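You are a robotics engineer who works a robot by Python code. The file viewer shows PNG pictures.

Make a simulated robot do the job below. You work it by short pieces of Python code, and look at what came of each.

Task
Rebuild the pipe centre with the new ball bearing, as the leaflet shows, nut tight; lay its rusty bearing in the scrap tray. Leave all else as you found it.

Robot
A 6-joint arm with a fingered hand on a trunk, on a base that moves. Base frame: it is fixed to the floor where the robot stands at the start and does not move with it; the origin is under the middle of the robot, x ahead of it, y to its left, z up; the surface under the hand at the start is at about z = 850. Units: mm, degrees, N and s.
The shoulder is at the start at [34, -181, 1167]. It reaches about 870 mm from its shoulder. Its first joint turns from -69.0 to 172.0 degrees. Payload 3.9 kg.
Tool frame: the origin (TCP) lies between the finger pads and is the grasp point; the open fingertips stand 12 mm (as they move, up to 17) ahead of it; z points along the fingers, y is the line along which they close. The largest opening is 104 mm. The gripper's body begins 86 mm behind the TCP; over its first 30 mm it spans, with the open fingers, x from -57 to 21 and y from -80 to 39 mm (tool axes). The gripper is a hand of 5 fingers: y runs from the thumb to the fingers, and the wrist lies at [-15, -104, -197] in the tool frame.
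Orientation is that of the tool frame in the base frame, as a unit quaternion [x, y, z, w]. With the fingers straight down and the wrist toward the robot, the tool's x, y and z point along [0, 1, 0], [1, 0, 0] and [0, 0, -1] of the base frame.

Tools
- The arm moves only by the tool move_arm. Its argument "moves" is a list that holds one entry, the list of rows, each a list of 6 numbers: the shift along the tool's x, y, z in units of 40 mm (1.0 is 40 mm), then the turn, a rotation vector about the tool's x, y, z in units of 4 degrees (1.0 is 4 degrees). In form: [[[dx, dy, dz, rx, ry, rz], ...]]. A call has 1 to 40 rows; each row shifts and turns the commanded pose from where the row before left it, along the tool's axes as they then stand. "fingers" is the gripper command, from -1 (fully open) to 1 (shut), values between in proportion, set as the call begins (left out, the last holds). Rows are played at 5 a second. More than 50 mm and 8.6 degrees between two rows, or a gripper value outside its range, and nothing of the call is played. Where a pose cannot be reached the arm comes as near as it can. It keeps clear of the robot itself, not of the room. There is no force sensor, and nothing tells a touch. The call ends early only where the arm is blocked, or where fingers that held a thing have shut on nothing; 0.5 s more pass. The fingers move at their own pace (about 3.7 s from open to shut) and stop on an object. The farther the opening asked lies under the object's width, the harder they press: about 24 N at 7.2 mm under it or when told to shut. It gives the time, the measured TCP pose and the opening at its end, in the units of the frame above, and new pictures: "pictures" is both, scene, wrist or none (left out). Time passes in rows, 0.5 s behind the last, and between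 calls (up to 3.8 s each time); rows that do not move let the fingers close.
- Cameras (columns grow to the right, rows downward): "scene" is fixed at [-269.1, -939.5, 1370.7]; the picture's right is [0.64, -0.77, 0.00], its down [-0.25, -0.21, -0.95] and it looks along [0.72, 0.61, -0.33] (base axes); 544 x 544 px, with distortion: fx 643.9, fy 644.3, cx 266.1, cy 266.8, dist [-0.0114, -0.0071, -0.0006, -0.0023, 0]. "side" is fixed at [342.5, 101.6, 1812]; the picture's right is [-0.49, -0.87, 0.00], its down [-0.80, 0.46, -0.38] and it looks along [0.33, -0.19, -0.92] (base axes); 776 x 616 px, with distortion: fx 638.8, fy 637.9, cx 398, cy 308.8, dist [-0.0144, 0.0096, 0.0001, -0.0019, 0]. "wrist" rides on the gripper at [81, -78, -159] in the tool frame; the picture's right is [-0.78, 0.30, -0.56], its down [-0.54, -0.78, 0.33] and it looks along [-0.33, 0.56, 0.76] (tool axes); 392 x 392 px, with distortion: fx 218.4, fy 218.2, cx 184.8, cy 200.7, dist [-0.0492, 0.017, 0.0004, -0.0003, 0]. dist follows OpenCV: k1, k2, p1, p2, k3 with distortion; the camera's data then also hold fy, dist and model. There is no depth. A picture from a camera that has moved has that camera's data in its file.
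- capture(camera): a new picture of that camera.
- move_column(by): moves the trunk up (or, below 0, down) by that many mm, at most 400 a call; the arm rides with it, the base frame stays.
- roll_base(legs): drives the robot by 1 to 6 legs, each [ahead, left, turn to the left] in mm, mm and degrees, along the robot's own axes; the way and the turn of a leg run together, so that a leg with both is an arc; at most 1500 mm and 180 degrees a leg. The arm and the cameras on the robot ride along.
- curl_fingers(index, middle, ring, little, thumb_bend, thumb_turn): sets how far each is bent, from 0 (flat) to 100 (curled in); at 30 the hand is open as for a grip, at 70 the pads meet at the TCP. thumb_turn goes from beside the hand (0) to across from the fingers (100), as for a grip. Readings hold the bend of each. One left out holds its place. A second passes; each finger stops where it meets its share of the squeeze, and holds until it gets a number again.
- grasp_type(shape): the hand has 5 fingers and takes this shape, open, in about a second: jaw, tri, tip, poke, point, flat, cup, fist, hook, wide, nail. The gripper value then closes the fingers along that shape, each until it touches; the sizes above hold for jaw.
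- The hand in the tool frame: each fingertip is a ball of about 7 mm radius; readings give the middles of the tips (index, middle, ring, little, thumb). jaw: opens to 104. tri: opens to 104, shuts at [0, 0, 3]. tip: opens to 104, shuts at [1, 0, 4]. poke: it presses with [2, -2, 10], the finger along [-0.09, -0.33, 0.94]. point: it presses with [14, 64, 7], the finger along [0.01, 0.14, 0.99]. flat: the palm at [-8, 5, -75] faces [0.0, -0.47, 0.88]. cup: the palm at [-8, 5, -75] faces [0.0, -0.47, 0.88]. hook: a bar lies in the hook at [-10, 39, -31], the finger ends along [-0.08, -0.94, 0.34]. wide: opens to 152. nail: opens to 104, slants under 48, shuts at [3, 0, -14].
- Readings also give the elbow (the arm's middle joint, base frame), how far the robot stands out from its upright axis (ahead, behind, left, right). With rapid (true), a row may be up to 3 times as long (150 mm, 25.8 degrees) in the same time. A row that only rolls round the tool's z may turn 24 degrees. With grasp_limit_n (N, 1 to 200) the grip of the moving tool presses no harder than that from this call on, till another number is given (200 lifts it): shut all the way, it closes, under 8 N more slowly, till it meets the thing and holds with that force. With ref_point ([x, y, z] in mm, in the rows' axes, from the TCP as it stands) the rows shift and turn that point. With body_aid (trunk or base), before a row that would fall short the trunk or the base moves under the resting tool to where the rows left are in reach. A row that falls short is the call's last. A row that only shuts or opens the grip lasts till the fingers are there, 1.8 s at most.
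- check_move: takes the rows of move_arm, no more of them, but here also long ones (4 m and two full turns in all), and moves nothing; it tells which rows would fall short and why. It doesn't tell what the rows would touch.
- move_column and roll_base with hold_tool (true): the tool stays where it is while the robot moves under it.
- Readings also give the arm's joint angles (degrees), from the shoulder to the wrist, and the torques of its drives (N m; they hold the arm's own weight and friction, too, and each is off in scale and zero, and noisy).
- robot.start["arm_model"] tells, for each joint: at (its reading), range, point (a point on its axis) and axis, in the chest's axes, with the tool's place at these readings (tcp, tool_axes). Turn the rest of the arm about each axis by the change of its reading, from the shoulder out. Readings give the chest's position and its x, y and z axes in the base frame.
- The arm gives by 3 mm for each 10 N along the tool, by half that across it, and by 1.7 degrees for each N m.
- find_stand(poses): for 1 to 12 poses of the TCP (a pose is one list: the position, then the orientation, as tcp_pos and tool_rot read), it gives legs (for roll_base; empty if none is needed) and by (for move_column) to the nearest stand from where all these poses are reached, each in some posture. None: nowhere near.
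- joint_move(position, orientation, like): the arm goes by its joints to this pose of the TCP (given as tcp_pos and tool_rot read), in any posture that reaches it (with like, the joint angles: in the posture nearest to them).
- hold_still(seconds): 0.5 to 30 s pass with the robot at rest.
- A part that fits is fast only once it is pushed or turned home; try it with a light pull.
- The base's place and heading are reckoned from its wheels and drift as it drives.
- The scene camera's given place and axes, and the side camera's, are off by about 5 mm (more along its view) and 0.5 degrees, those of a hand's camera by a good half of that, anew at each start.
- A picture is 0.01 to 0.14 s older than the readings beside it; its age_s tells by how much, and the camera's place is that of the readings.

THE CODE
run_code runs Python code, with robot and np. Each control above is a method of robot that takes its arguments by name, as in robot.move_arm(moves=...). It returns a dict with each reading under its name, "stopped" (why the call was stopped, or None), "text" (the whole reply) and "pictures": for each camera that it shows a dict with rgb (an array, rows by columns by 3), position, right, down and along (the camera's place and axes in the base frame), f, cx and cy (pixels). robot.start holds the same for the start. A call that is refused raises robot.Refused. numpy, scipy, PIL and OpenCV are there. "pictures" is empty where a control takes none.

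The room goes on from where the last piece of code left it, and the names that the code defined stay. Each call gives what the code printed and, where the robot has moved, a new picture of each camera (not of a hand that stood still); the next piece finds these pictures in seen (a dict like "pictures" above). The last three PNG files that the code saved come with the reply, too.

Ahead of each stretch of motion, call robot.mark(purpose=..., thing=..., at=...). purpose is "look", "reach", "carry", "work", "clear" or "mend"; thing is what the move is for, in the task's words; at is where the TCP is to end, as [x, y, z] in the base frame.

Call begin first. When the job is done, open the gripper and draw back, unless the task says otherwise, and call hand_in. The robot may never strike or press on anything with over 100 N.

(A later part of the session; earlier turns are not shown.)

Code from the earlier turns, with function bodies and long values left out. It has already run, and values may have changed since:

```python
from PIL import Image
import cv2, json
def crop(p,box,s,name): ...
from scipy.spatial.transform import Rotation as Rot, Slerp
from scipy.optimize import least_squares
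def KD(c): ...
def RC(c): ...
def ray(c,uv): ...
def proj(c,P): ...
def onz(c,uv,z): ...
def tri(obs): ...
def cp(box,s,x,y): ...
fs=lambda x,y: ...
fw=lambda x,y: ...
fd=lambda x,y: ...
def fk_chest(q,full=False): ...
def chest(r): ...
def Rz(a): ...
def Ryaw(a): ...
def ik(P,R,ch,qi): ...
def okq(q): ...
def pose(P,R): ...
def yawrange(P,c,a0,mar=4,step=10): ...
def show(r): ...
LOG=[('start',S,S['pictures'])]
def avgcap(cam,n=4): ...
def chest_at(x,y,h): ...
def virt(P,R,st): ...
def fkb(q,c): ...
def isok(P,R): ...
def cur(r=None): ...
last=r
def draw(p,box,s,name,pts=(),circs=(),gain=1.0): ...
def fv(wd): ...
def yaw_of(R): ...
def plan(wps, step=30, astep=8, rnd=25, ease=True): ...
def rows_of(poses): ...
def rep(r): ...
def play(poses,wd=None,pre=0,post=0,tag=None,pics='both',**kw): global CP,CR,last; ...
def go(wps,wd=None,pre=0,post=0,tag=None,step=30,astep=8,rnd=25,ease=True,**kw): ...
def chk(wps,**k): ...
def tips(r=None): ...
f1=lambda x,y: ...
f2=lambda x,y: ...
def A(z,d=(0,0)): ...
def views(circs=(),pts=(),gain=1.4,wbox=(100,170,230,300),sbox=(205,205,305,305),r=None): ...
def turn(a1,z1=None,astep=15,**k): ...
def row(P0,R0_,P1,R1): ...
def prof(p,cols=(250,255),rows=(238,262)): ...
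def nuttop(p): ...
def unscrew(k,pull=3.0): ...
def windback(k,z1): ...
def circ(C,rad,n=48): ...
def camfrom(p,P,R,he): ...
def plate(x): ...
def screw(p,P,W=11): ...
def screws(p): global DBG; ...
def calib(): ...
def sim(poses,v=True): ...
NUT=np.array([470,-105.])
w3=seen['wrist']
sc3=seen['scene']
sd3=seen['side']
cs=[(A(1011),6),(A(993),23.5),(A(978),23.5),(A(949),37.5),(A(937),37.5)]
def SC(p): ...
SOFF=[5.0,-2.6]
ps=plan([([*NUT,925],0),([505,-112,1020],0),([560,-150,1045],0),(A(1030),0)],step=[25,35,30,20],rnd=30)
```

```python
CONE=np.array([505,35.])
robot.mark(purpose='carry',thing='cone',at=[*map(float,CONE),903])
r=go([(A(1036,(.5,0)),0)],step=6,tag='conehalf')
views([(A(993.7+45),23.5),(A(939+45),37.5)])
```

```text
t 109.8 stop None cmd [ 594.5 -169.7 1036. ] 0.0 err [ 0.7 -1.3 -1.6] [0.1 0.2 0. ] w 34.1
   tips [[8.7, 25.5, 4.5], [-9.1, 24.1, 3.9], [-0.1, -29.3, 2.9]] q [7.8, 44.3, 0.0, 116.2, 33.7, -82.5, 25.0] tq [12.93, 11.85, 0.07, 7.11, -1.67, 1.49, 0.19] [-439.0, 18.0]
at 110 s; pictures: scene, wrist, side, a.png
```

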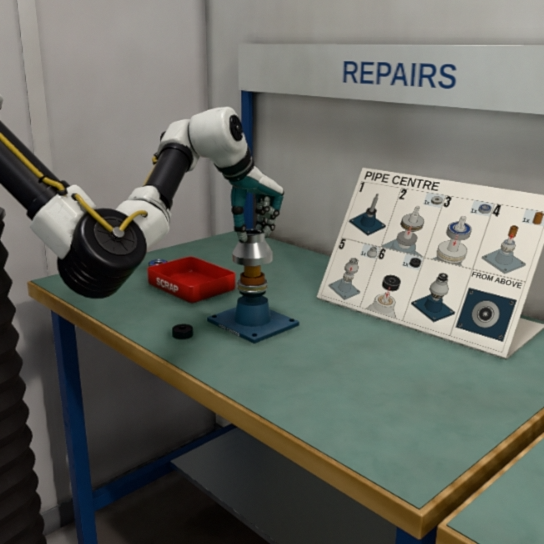

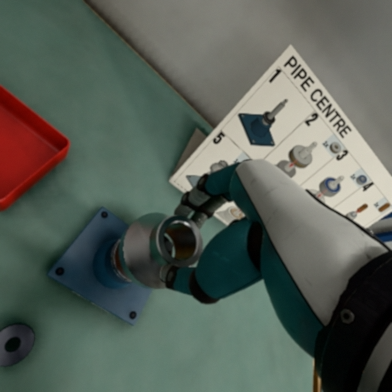

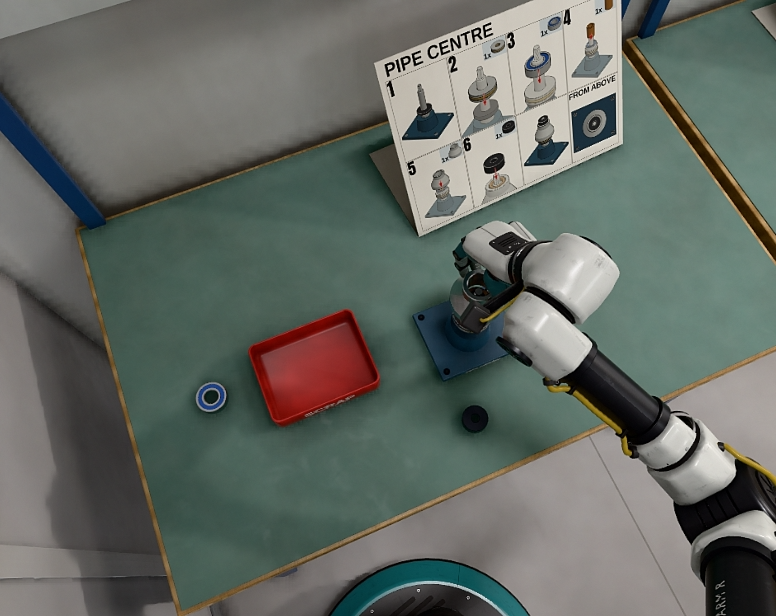

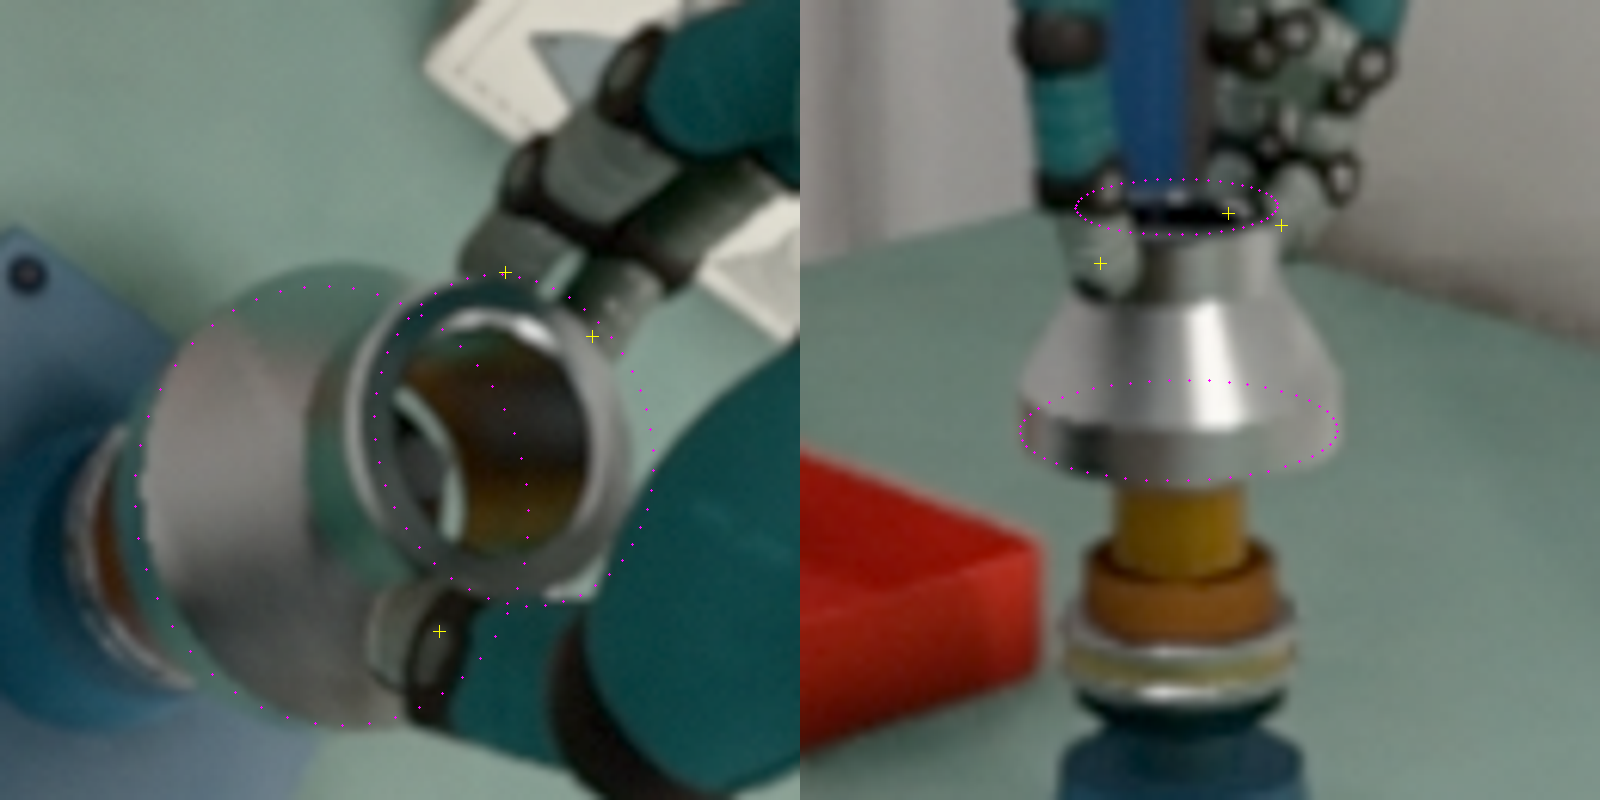

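```python
LOG.append(('conehalf_s',last,dict(seen)))
CONE=np.array([505,30.])
ps=plan([(A(1084,(.5,0)),0),([555,-80,1070],12),([*CONE,965],25),([*CONE,916],25),([*CONE,903.5],25)],step=[10,24,24,16,4],rnd=12)
if sim(ps): r=play(ps,tag='conedown')
views([([*CONE,851],37.5)],sbox=(105,240,205,340))
```

```text
n 23 min [ -4.  -3. 116.   8. -98. -17.] max [ 11.  49. 130.  38. -81.  28.] step 5.5 err 0.0 True
t 113.5 stop None cmd [505.   30.  903.5] 25.0 err [ 5.1 -9.  69.1] [ 0.3  0.2 -1.2] w 34.1
   tips [[8.7, 25.5, 4.5], [-9.1, 24.1, 3.9], [0.4, -29.4, 3.0]] q [2.0, -0.7, 0.0, 128.3, 9.0, -94.4, -12.6] tq [11.91, 0.57, 0.22, 9.03, -0.39, 1.49, 0.2] [-439.0, 18.0]
clock: 113.5
tcp_pos: [510.1, 21.0, 972.6]
tool_rot: [0.546, 0.838, 0.001, -0.003]
grip_width: 34.1
shape: tri
bend: [55.0, 57.0, 100.0, 100.0, 55.0, 100.0]
fingertips: [[8.7, 25.5, 4.5], [-9.1, 24.1, 3.9], [-25.6, -4.5, -65.5], [-36.9, -4.9, -71.3], [0.4, -29.4, 3.0]]
joint angles: [2.0, -0.7, 0.0, 128.3, 9.0, -94.4, -12.6]
joint torques: [11.91, 0.57, 0.22, 9.03, -0.39, 1.49, 0.2]
elbow: [155.2, -6.8, 1005.6]
out of reach, approached as far as the arm can: row 16 (row 16: the arm would meet the robot's body; short by 7.0 mm and 1.0 degrees)
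joints allow a turn about the tool's z of: [0.0, -70.0]
trunk travel left (down, up): [-439.0, 18.0]
robot x, y, heading: [80.2, 160.8, 8.1]
stands out: [468.0, 320.0, 287.0, 285.0]
chest position: [53.6, 155.2, 1336.3]
chest axes: [[0.9907, 0.1364, -0.0022], [-0.1364, 0.9907, 0.0023], [0.0025, -0.002, 1.0]]
at 114 s; pictures: scene, wrist, side, a.png
```

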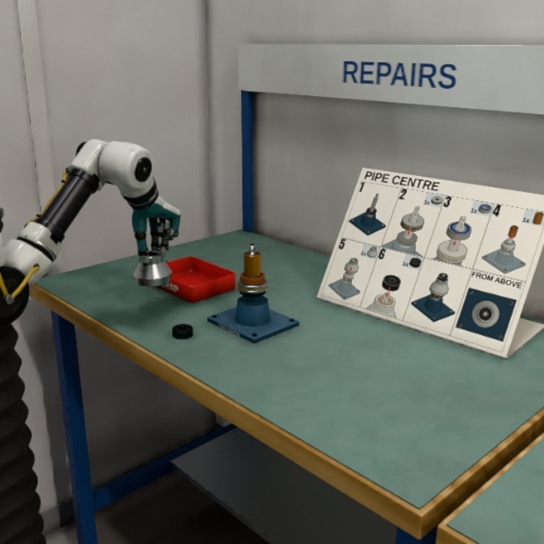

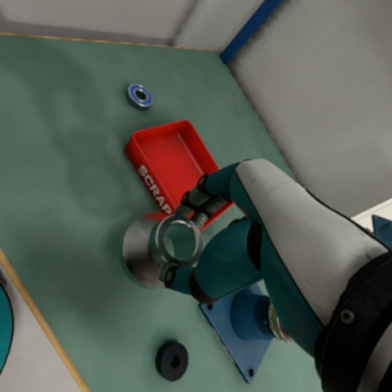

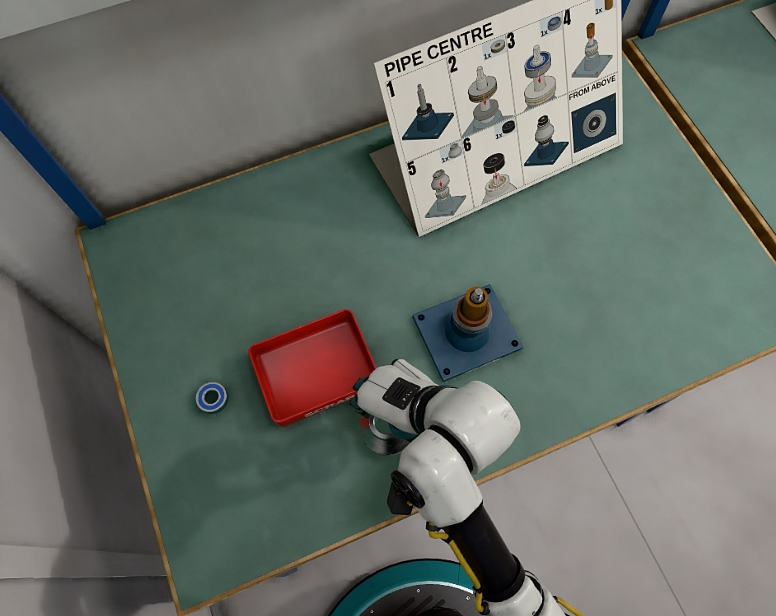

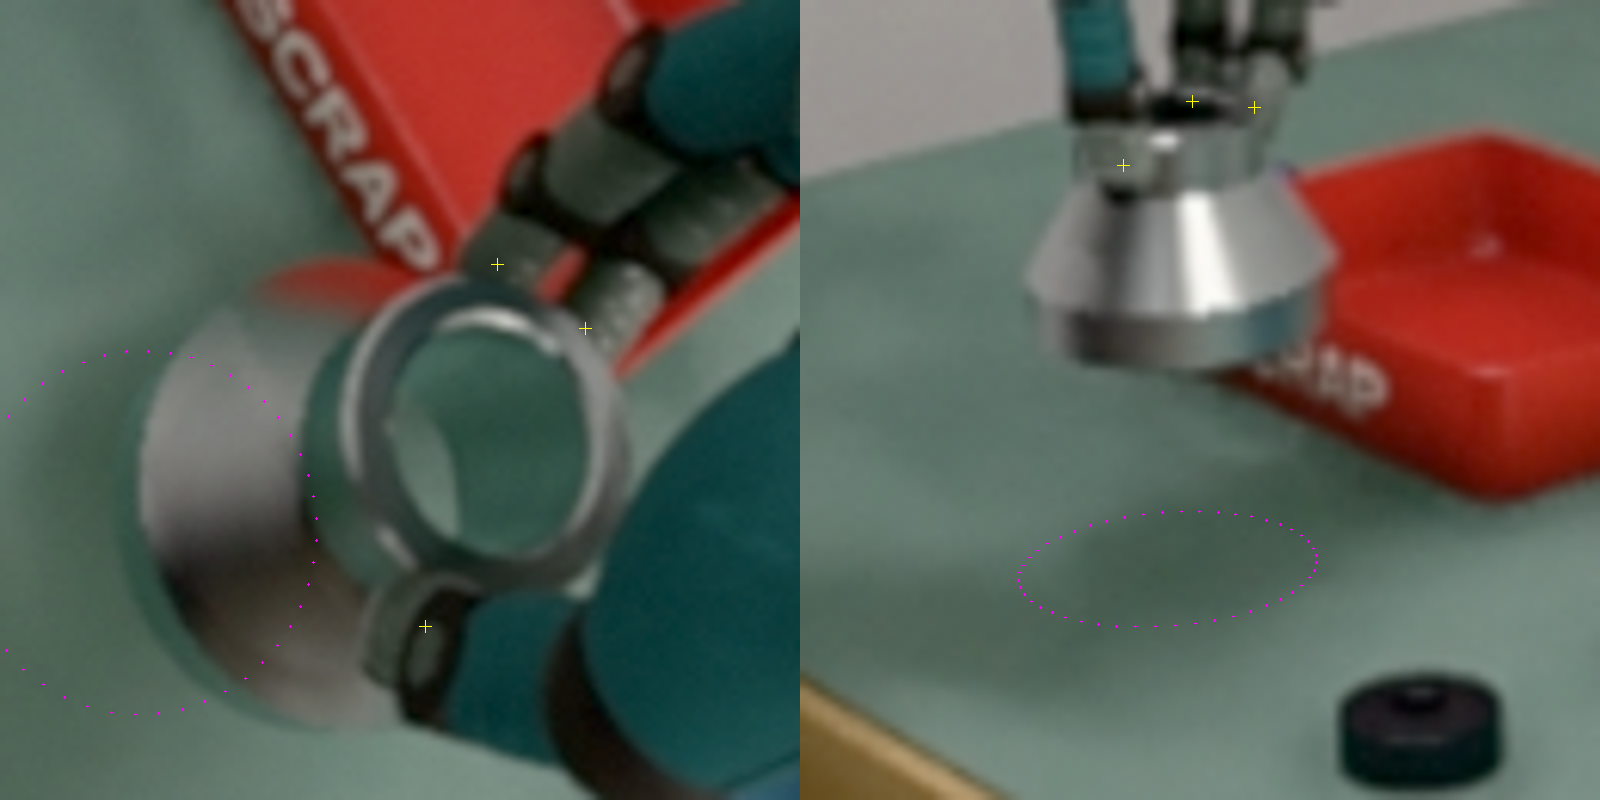

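```python
import re
LOG[-1][1].pop('cmd')
def sync(n=24):
    rng=np.random.default_rng(0);D=[]
    for i in range(n):
        t=rng.uniform(-600,600,3);v=rng.normal(size=3);v*=rng.uniform(60,170)/np.linalg.norm(v)
        tx=robot.check_move(moves=[[list(map(float,np.r_[t/40,v/4]))]])['text']
        F=np.array(json.loads(tx.split('(base frame): ')[1].split('\n')[0]));D.append((t,Rot.from_rotvec(v,degrees=True).as_matrix(),F))
    P,R=cur()
    def f(x):
        Rm=Rot.from_rotvec(x[3:6]).as_matrix()@R;T=x[6:].reshape(5,3)
        return np.concatenate([(x[:3]+(Rm@(t[:,None]+Q@T.T)).T-F).ravel() for t,Q,F in D])
    s=least_squares(f,np.r_[P,0,0,0,np.ravel(last['fingertips'])])
    print('sync rms',np.sqrt(np.mean(s.fun**2)).round(2))
    return s.x[:3],Rot.from_rotvec(s.x[3:6]).as_matrix()@R
p_,R_=sync();print(p_,yaw_of(R_),R_[:,2]*57.3,'row16',ps[15][0],yaw_of(ps[15][1]))
CP,CR=p_,R_
def ok(ps):
    t=robot.check_move(moves=[rows_of(ps)])['text'].split('fingertips')[0].strip();print(t);return t.startswith('every row')
for C_,a in[((510,15),25),((512,5),30),((512,10),38),((510,0),25)]:
    print(C_,a);ok(plan([([*C_,940],a),([*C_,903],a)]))
for a in(30,45,60):
    ok(plan([([620,50,980],a),([660,70,930],a),([660,70,870],a),([660,70,920],a),([692,228,920],a),([692,228,863],a)]))
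```

```text
sync rms 0.27
[508.78  21.61 971.92] 24.141807385581487 [ -0.01   0.01 -57.3 ] row16 [506.67  26.33 967.17] 24.674748140548864
(510, 15) 25
every row is in reach
(512, 5) 30
every row is in reach
(512, 10) 38
every row is in reach
(510, 0) 25
every row is in reach
would fall short: row 13, 14, 15 (row 13: the arm would meet the robot's body; short by 29.0 mm and 0.0 degrees; no clear posture reaches the last pose from here; it does with the base 71.0 mm ahead and 71.0 to the left; it does with the tool turned by [14.0, -4.0, 0.0] degrees about the base axes; with body_aid the robot looks for a place from which the rows are in reach)
would fall short: row 15 (row 15: the arm would meet the robot's body; short by 26.0 mm and 0.0 degrees; another posture of the arm reaches the last pose; with body_aid the robot looks for a place from which the rows are in reach)
every row is in reach
at 114 s; pictures: scene, wrist, side
```

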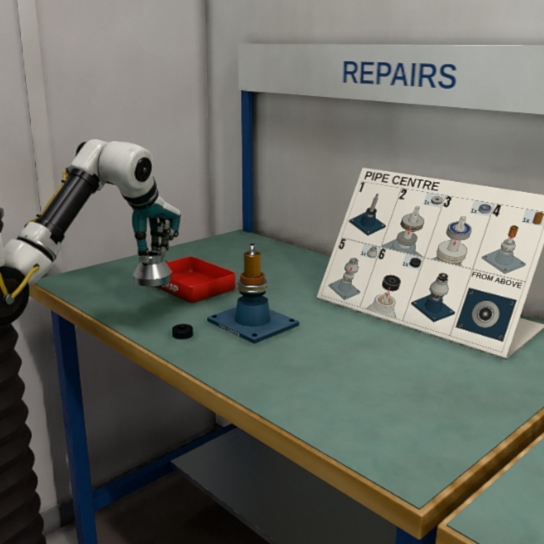

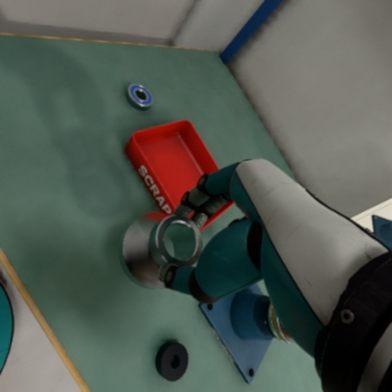

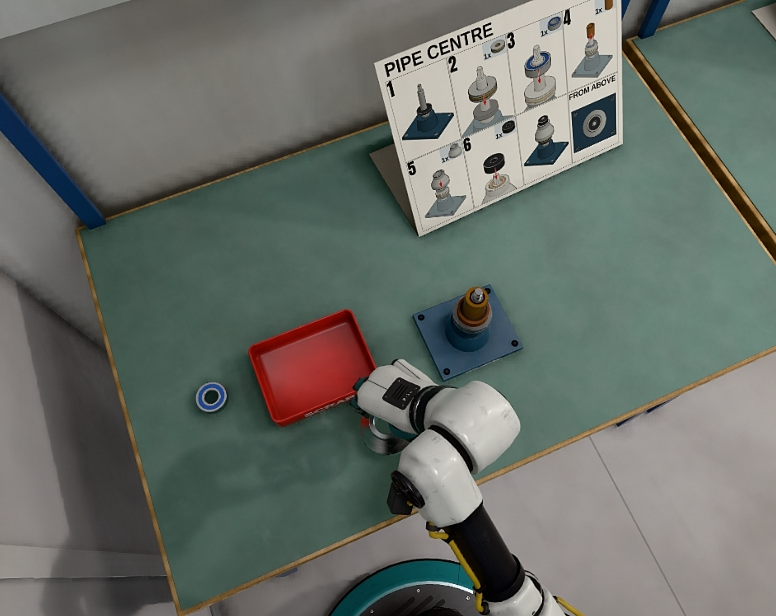

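```python
_play=play
def play(poses,*a,**k):
    global CP,CR
    if poses:
        t=robot.check_move(moves=[rows_of(poses)])['text'].split('fingertips')[0].strip()
        if not t.startswith('every row'): raise RuntimeError(t)
    r=_play(poses,*a,**k)
    if r['stopped'] or 'short' in r['text']:
        CP,CR=sync();r['cmd']=(CP.copy(),CR.copy());print('resynced',CP,yaw_of(CR));raise RuntimeError('ended early')
    return r
wB=seen['wrist'];rB=last
CONE=np.array([512,10.])
robot.mark(purpose='carry',thing='cone',at=[*map(float,CONE),903])
r=go([([*CONE,935],32),([*CONE,914],32),([*CONE,903.5],32)],step=[16,12,4],rnd=10,tag='conedown')
views([([*CONE,851],37.5)],sbox=(110,240,210,340))
```

```text
t 115.5 stop None cmd [512.   10.  903.5] 32.0 err [-0.3  0.  -0.6] [0.  0.3 0. ] w 33.6
   tips [[8.7, 25.5, 4.5], [-9.1, 24.1, 3.9], [0.4, -27.9, 3.5]] q [-2.9, 6.2, 0.0, 119.7, 19.4, -81.8, -18.6] tq [10.53, 1.68, 0.02, 10.12, -0.6, 1.58, 0.15] [-439.0, 18.0]
at 116 s; pictures: scene, wrist, side, a.png
```

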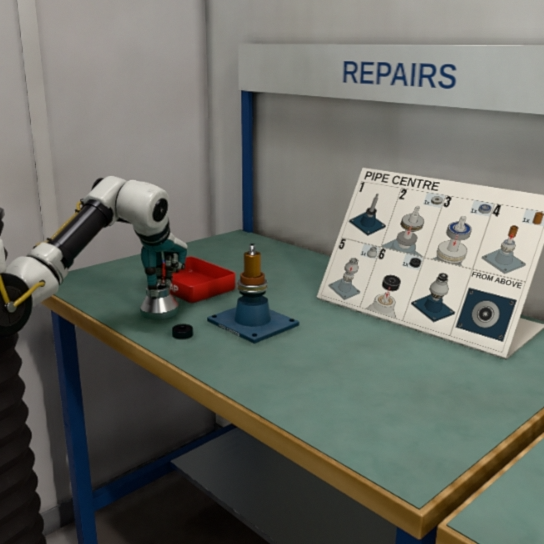

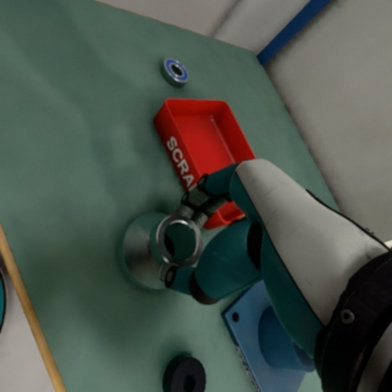

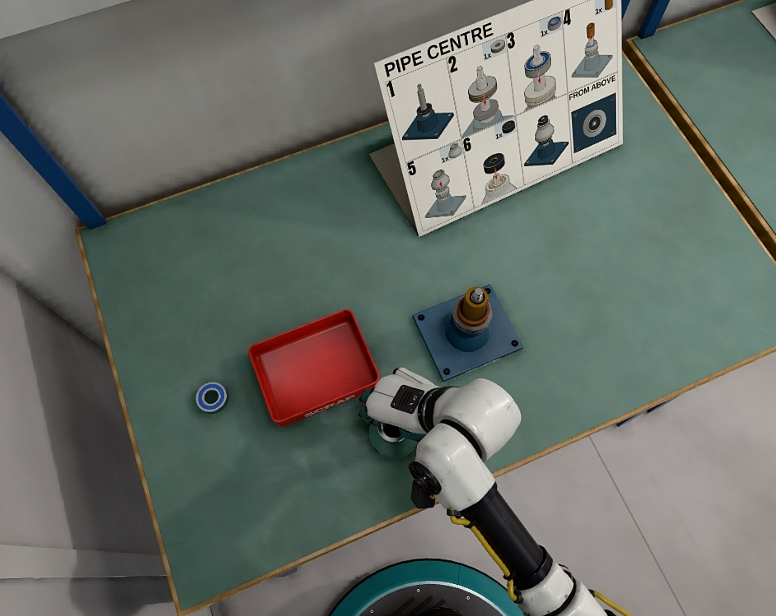

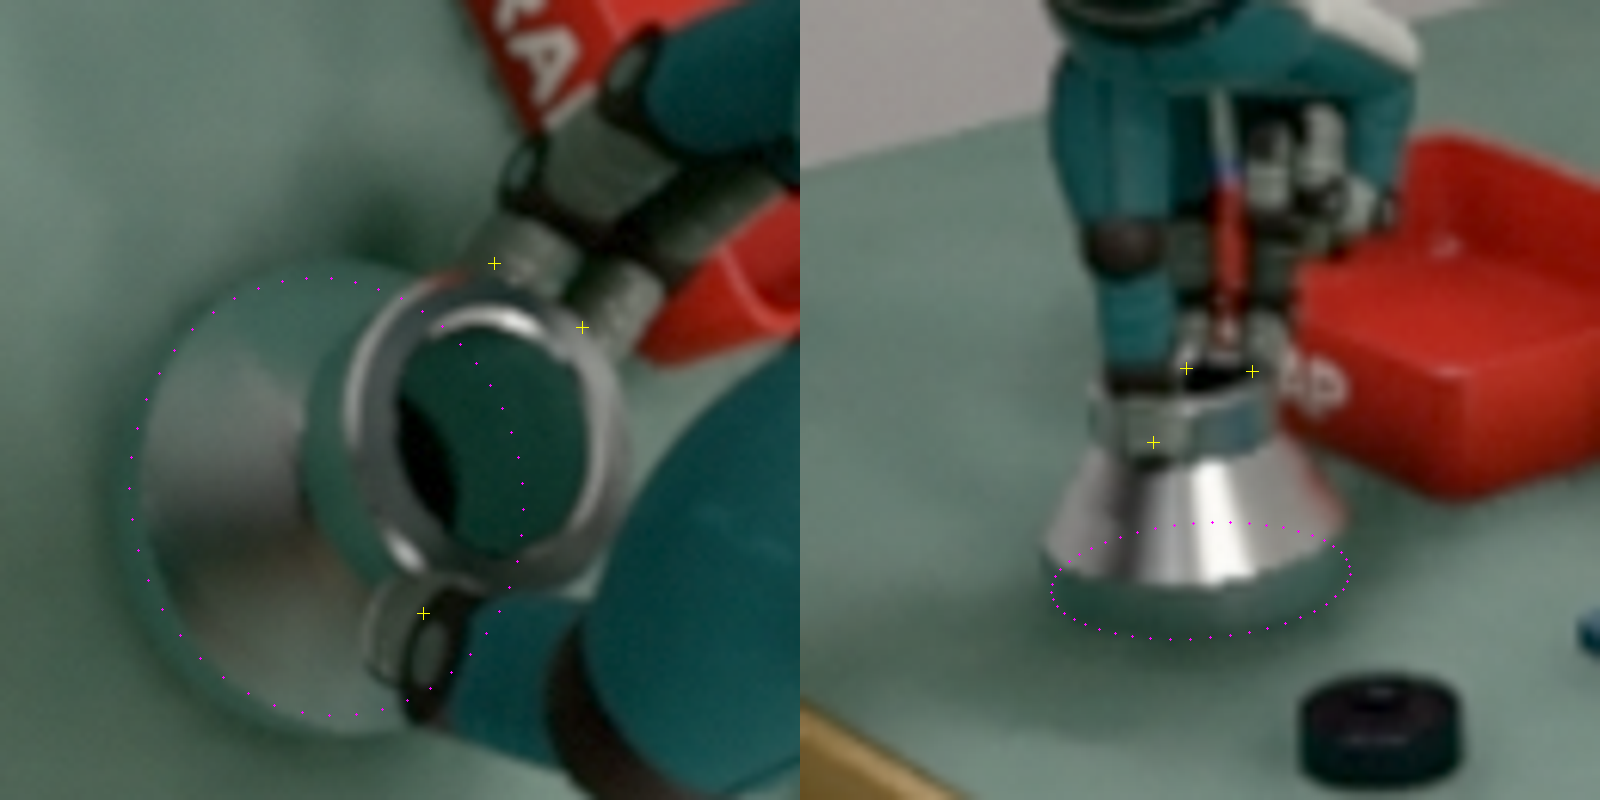

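```python
r=go([([*CONE,900.5],32)],step=2,tag='conedown2')
```

```text
t 116.2 stop None cmd [512.   10.  900.5] 32.0 err [-0.4 -0.8  2.8] [0.1 0.2 0. ] w 33.2
   tips [[8.7, 25.5, 4.5], [-9.2, 24.5, 4.2], [-0.8, -28.5, 2.9]] q [-3.0, 6.3, 0.0, 119.5, 19.5, -81.4, -18.6] tq [9.09, 2.01, 0.01, 8.89, -0.18, 1.3, 0.19] [-439.0, 18.0]
at 116 s; pictures: scene, wrist, side
```

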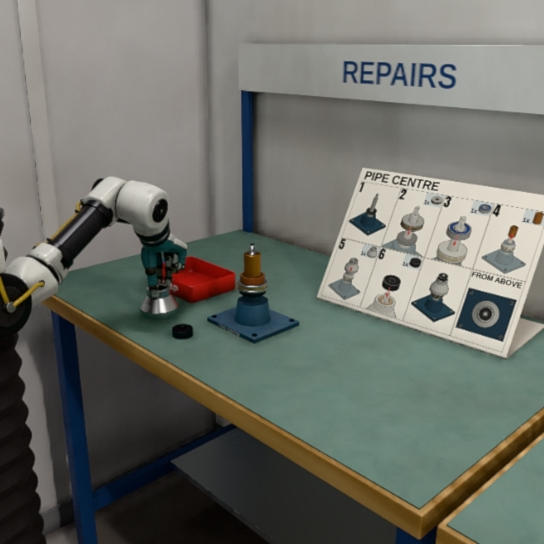

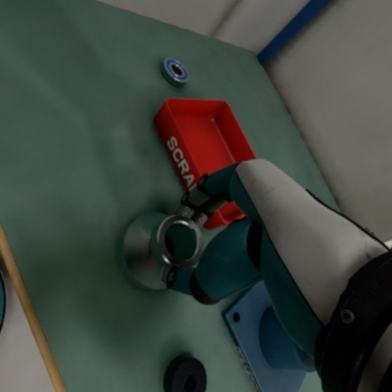

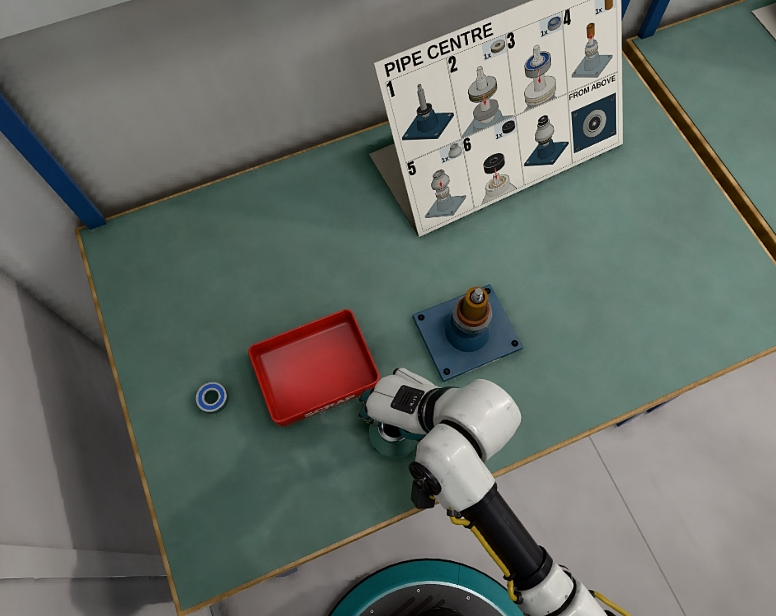

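```python
robot.mark(purpose='clear',thing='cone',at=[*map(float,CONE),950])
r=play([(np.array([*CONE,902.5]),Ryaw(32))],wd=60,post=1,tag='conerel')
robot.mark(purpose='reach',thing='bronze sleeve',at=list(map(float,A(986))))
r=go([([*CONE,950],32),([555,-85,1045],14),(A(1046,(-6,14)),0),(A(1024,(.5,0)),0)],step=[22,35,28,14],rnd=22,tag='oversleeve')
cs=[(A(993.5),16),(A(953),16),(A(953),23.5),(A(939),23.5),(A(939),28.5),(A(1011.5),4.5)]
views(cs)
```

```text
t 117.1 stop None cmd [512.   10.  902.5] 32.0 err [-0.8  1.1  2.7] [0.  0.3 0. ] w 60.3
   tips [[7.8, 37.3, 4.7], [-9.8, 36.4, 4.3], [-0.2, -39.6, 3.4]] q [-2.8, 6.1, 0.0, 119.5, 19.3, -81.6, -18.7] tq [8.1, 1.87, 0.14, 6.2, -0.35, 0.68, 0.12] [-439.0, 18.0]
t 119.9 stop None cmd [ 594.5 -169.7 1024. ] 0.0 err [ 1.1 -1.5  0.9] [ 0.2 -0.1  0. ] w 59.9
   tips [[7.8, 37.3, 4.7], [-9.8, 36.4, 4.3], [-0.2, -39.1, 3.1]] q [7.0, 43.1, 0.0, 115.1, 32.5, -80.9, 24.3] tq [9.87, 9.13, -0.21, 4.85, -1.08, 0.82, 0.08] [-439.0, 18.0]
at 120 s; pictures: scene, wrist, side, a.png
```

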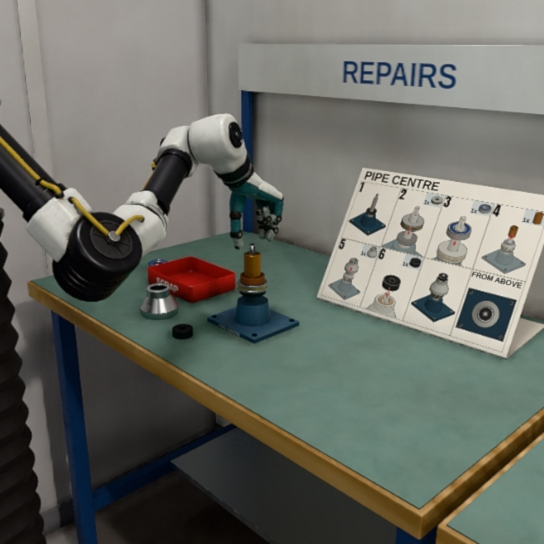

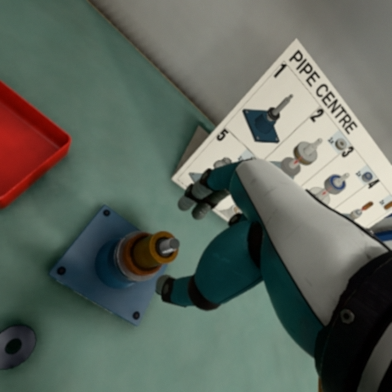

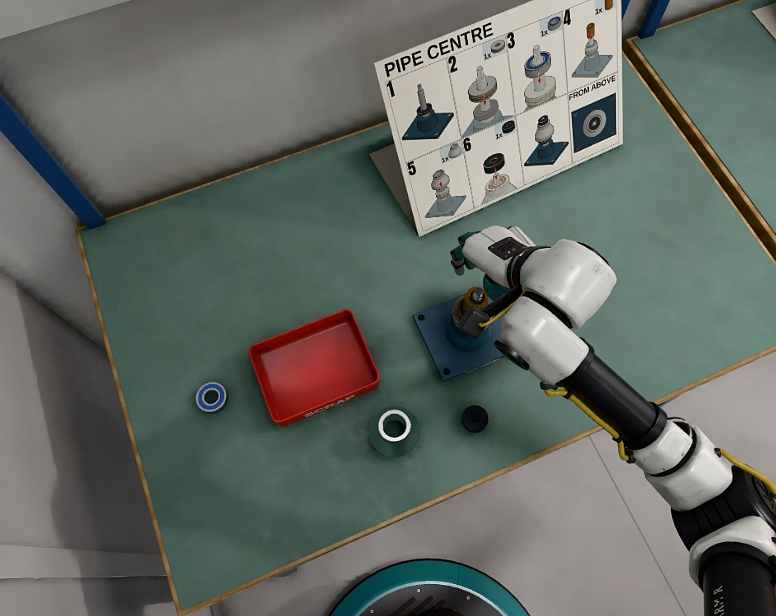

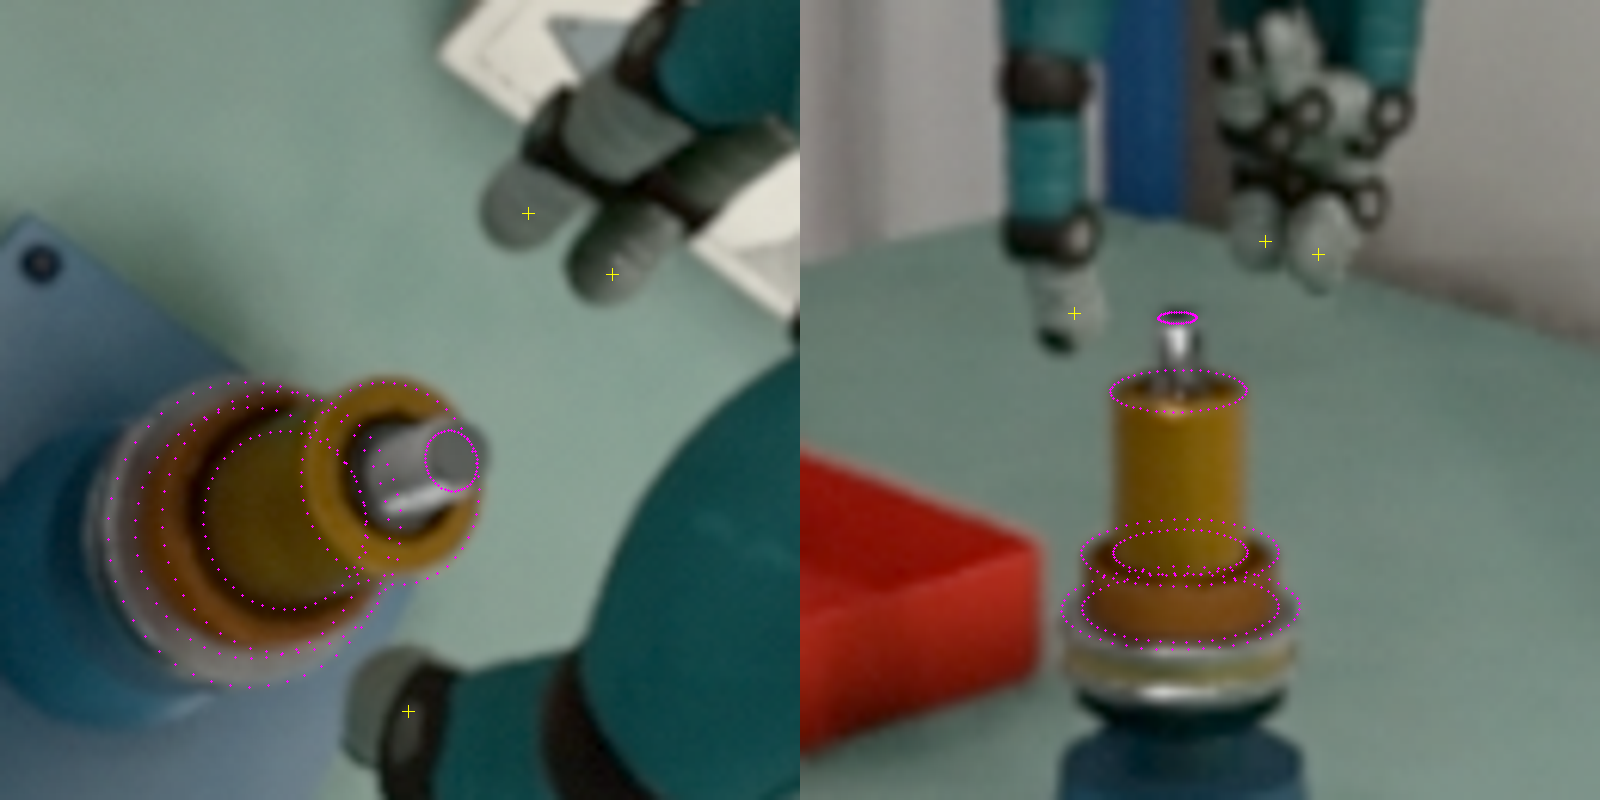

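```python
LOG.append(('oversleeve_s',last,dict(seen)))
r=go([(A(985,(.3,.3)),0)],wd=46,step=12,tag='atsleeve')
r=play([],wd=0,post=1,tag='gripsleeve',grasp_limit_n=14)
SLV=np.array([618,-57.])
robot.mark(purpose='carry',thing='bronze sleeve',at=[*map(float,SLV),883])
r=go([(A(1052,(.3,.3)),0)],step=7,tag='sleeveup')
views([(A(993.5+67),16),(A(953+67),16),(A(1011.5),4.5),(A(953),23.5)],sbox=(205,195,305,295))
```

```text
t 121.2 stop None cmd [ 594.3 -169.4  985. ] 0.0 err [-0.4 -1.2 -0.9] [ 0.2 -0.1  0. ] w 46.4
   tips [[8.4, 28.1, 4.1], [-9.1, 30.1, 3.7], [0.5, -30.7, 2.7]] q [4.5, 39.3, 0.0, 111.7, 28.8, -76.4, 21.5] tq [9.46, 8.8, 0.01, 5.33, -1.05, 0.85, 0.05] [-439.0, 18.0]
t 123.2 stop None cmd [ 594.3 -169.4  985. ] 0.0 err [-0.5 -1.1 -0.7] [ 0.2 -0.1  0. ] w 26.1
   tips [[9.1, 19.6, 3.9], [-9.4, 18.8, 3.1], [-0.7, -20.8, 2.5]] q [4.4, 39.3, 0.0, 111.8, 28.8, -76.4, 21.6] tq [9.56, 8.98, -0.17, 5.29, -0.96, 0.87, 0.1] [-439.0, 18.0]
t 125.7 stop None cmd [ 594.3 -169.4 1052. ] 0.0 err [0.9 0.6 0.4] [ 0.2 -0.1  0. ] w 25.6
   tips [[9.0, 18.6, 4.2], [-8.9, 18.0, 3.0], [0.3, -20.4, 3.2]] q [8.9, 45.9, 0.0, 117.4, 35.3, -83.9, 26.3] tq [10.9, 10.16, 0.04, 4.88, -1.11, 0.78, 0.18] [-439.0, 18.0]
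at 126 s; pictures: scene, wrist, side, a.png
```

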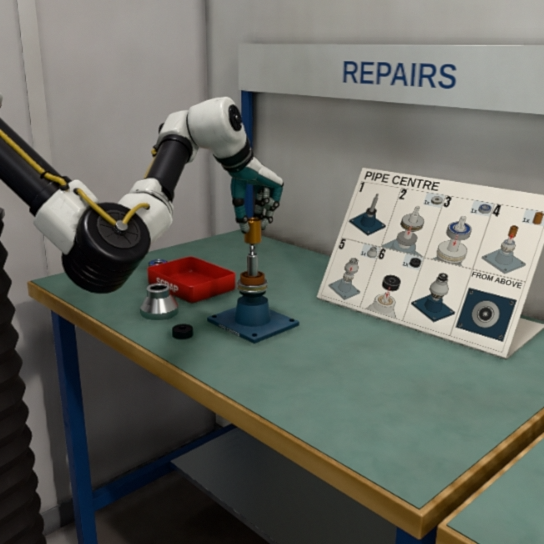

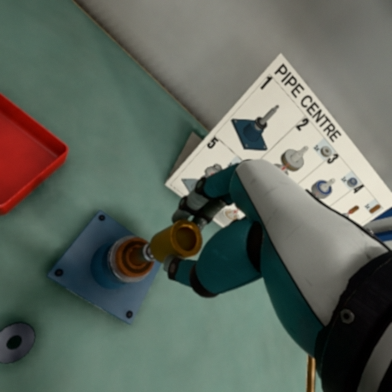

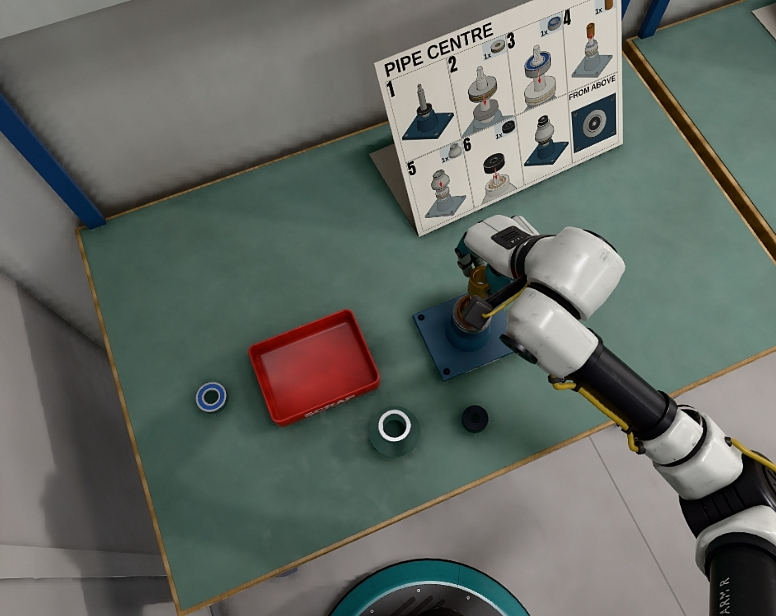

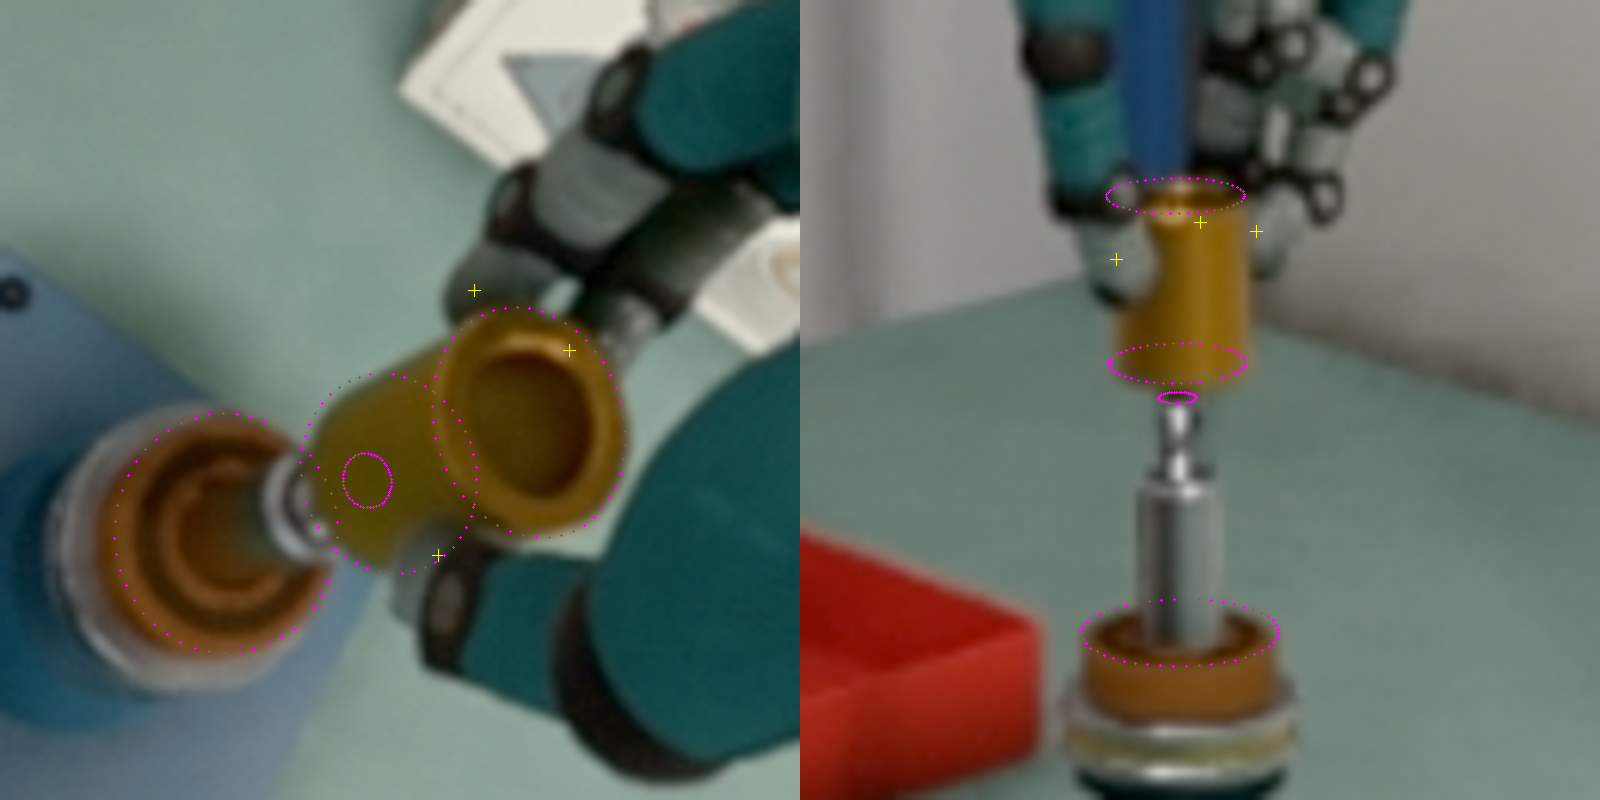

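```python
LOG.append(('sleeveup_s',last,dict(seen)))
r=go([(A(1060,(4,22)),0),([*SLV,1040],0),([*SLV,893],0),([*SLV,881.5],0)],step=[18,26,26,4],rnd=35,tag='sleevedown')
views([([*SLV,851],16)],sbox=(165,240,265,340))
```

```text
t 129.0 stop None cmd [618.  -57.  881.5] 0.0 err [ 0.3  1.3 -0.3] [ 0.2 -0.1  0. ] w 25.5
   tips [[9.0, 18.6, 4.2], [-8.9, 18.0, 3.0], [0.3, -20.4, 3.2]] q [10.1, 8.1, 0.0, 96.2, 2.7, -69.4, 9.1] tq [11.15, 1.85, -0.16, 6.73, -0.66, 0.92, 0.13] [-439.0, 18.0]
at 129 s; pictures: scene, wrist, side, a.png
```

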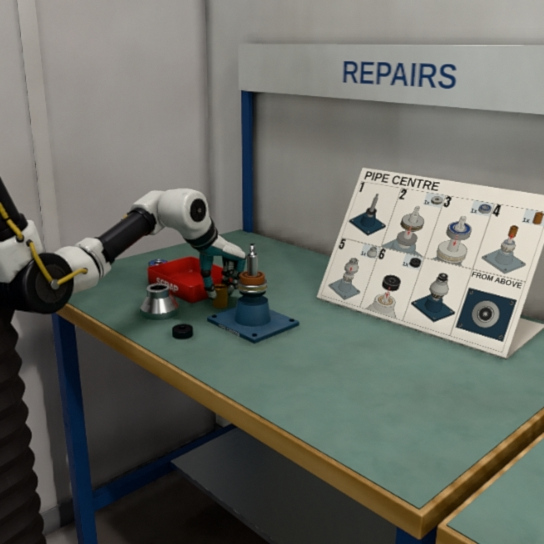

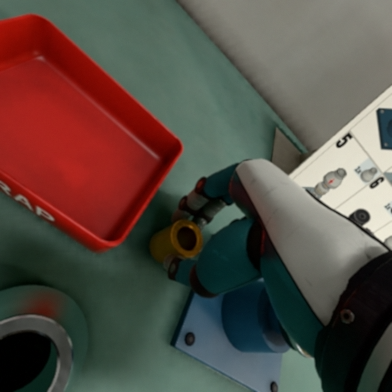

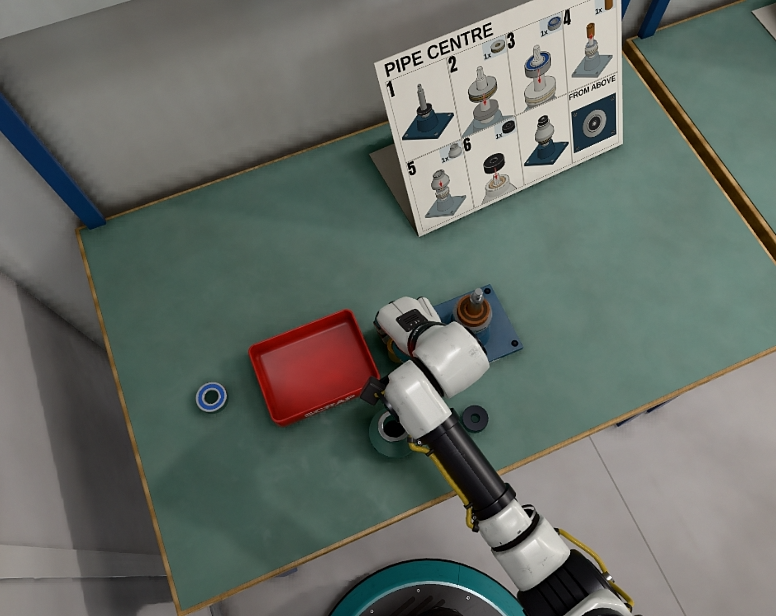

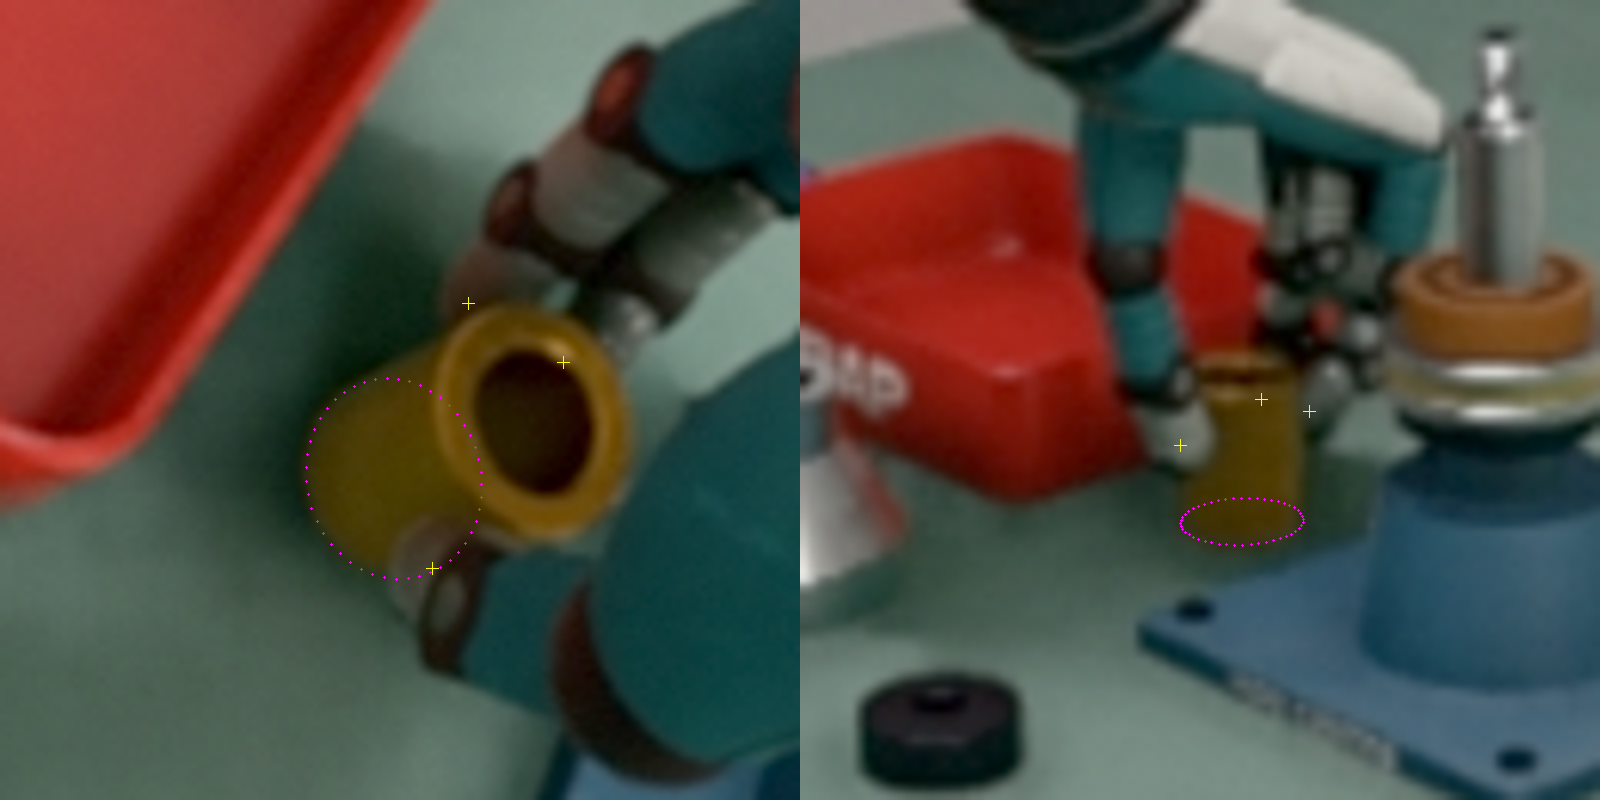

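```python
robot.mark(purpose='clear',thing='bronze sleeve',at=[*map(float,SLV),940])
r=play([],wd=48,post=1,tag='sleeverel')
wS=r['pictures']['wrist']
robot.mark(purpose='reach',thing='rusty bearing',at=list(map(float,A(952))))
r=go([([*SLV,1020],0),(A(1050,(8,45)),0),(A(1040,(.3,.3)),0),(A(975,(.3,.3)),0)],wd=62,step=[28,30,22,16],rnd=22,tag='overold')
views([(A(953),23.5),(A(939),23.5),(A(939),28.5),(A(1011.5),4.5),(A(990.5),10)])
draw(wS,(100,170,230,300),6,'b.png',gain=1.5,circs=[([*SLV,891.5],16),([*SLV,851],16)])
```

```text
t 130.5 stop None cmd [618.  -57.  881.5] 0.0 err [ 0.5 -0.2 -1.3] [ 0.2 -0.1  0. ] w 48.4
   tips [[8.8, 30.5, 4.4], [-7.7, 30.8, 2.0], [-1.3, -32.1, 3.3]] q [10.1, 8.1, 0.0, 96.1, 2.7, -69.4, 9.1] tq [11.56, 3.11, -0.13, 7.0, -0.8, 0.82, 0.14] [-439.0, 18.0]
t 134.1 stop None cmd [ 594.3 -169.4  975. ] 0.0 err [-0.3 -0.1 -0.1] [ 0.2 -0.1  0. ] w 59.7
   tips [[9.0, 38.7, 3.8], [-7.9, 37.5, 2.7], [0.1, -38.9, 2.8]] q [4.0, 38.3, 0.0, 110.7, 27.9, -75.1, 20.8] tq [9.88, 8.18, -0.17, 5.04, -0.94, 0.68, 0.02] [-439.0, 18.0]
at 134 s; pictures: scene, wrist, side, a.png, b.png
```

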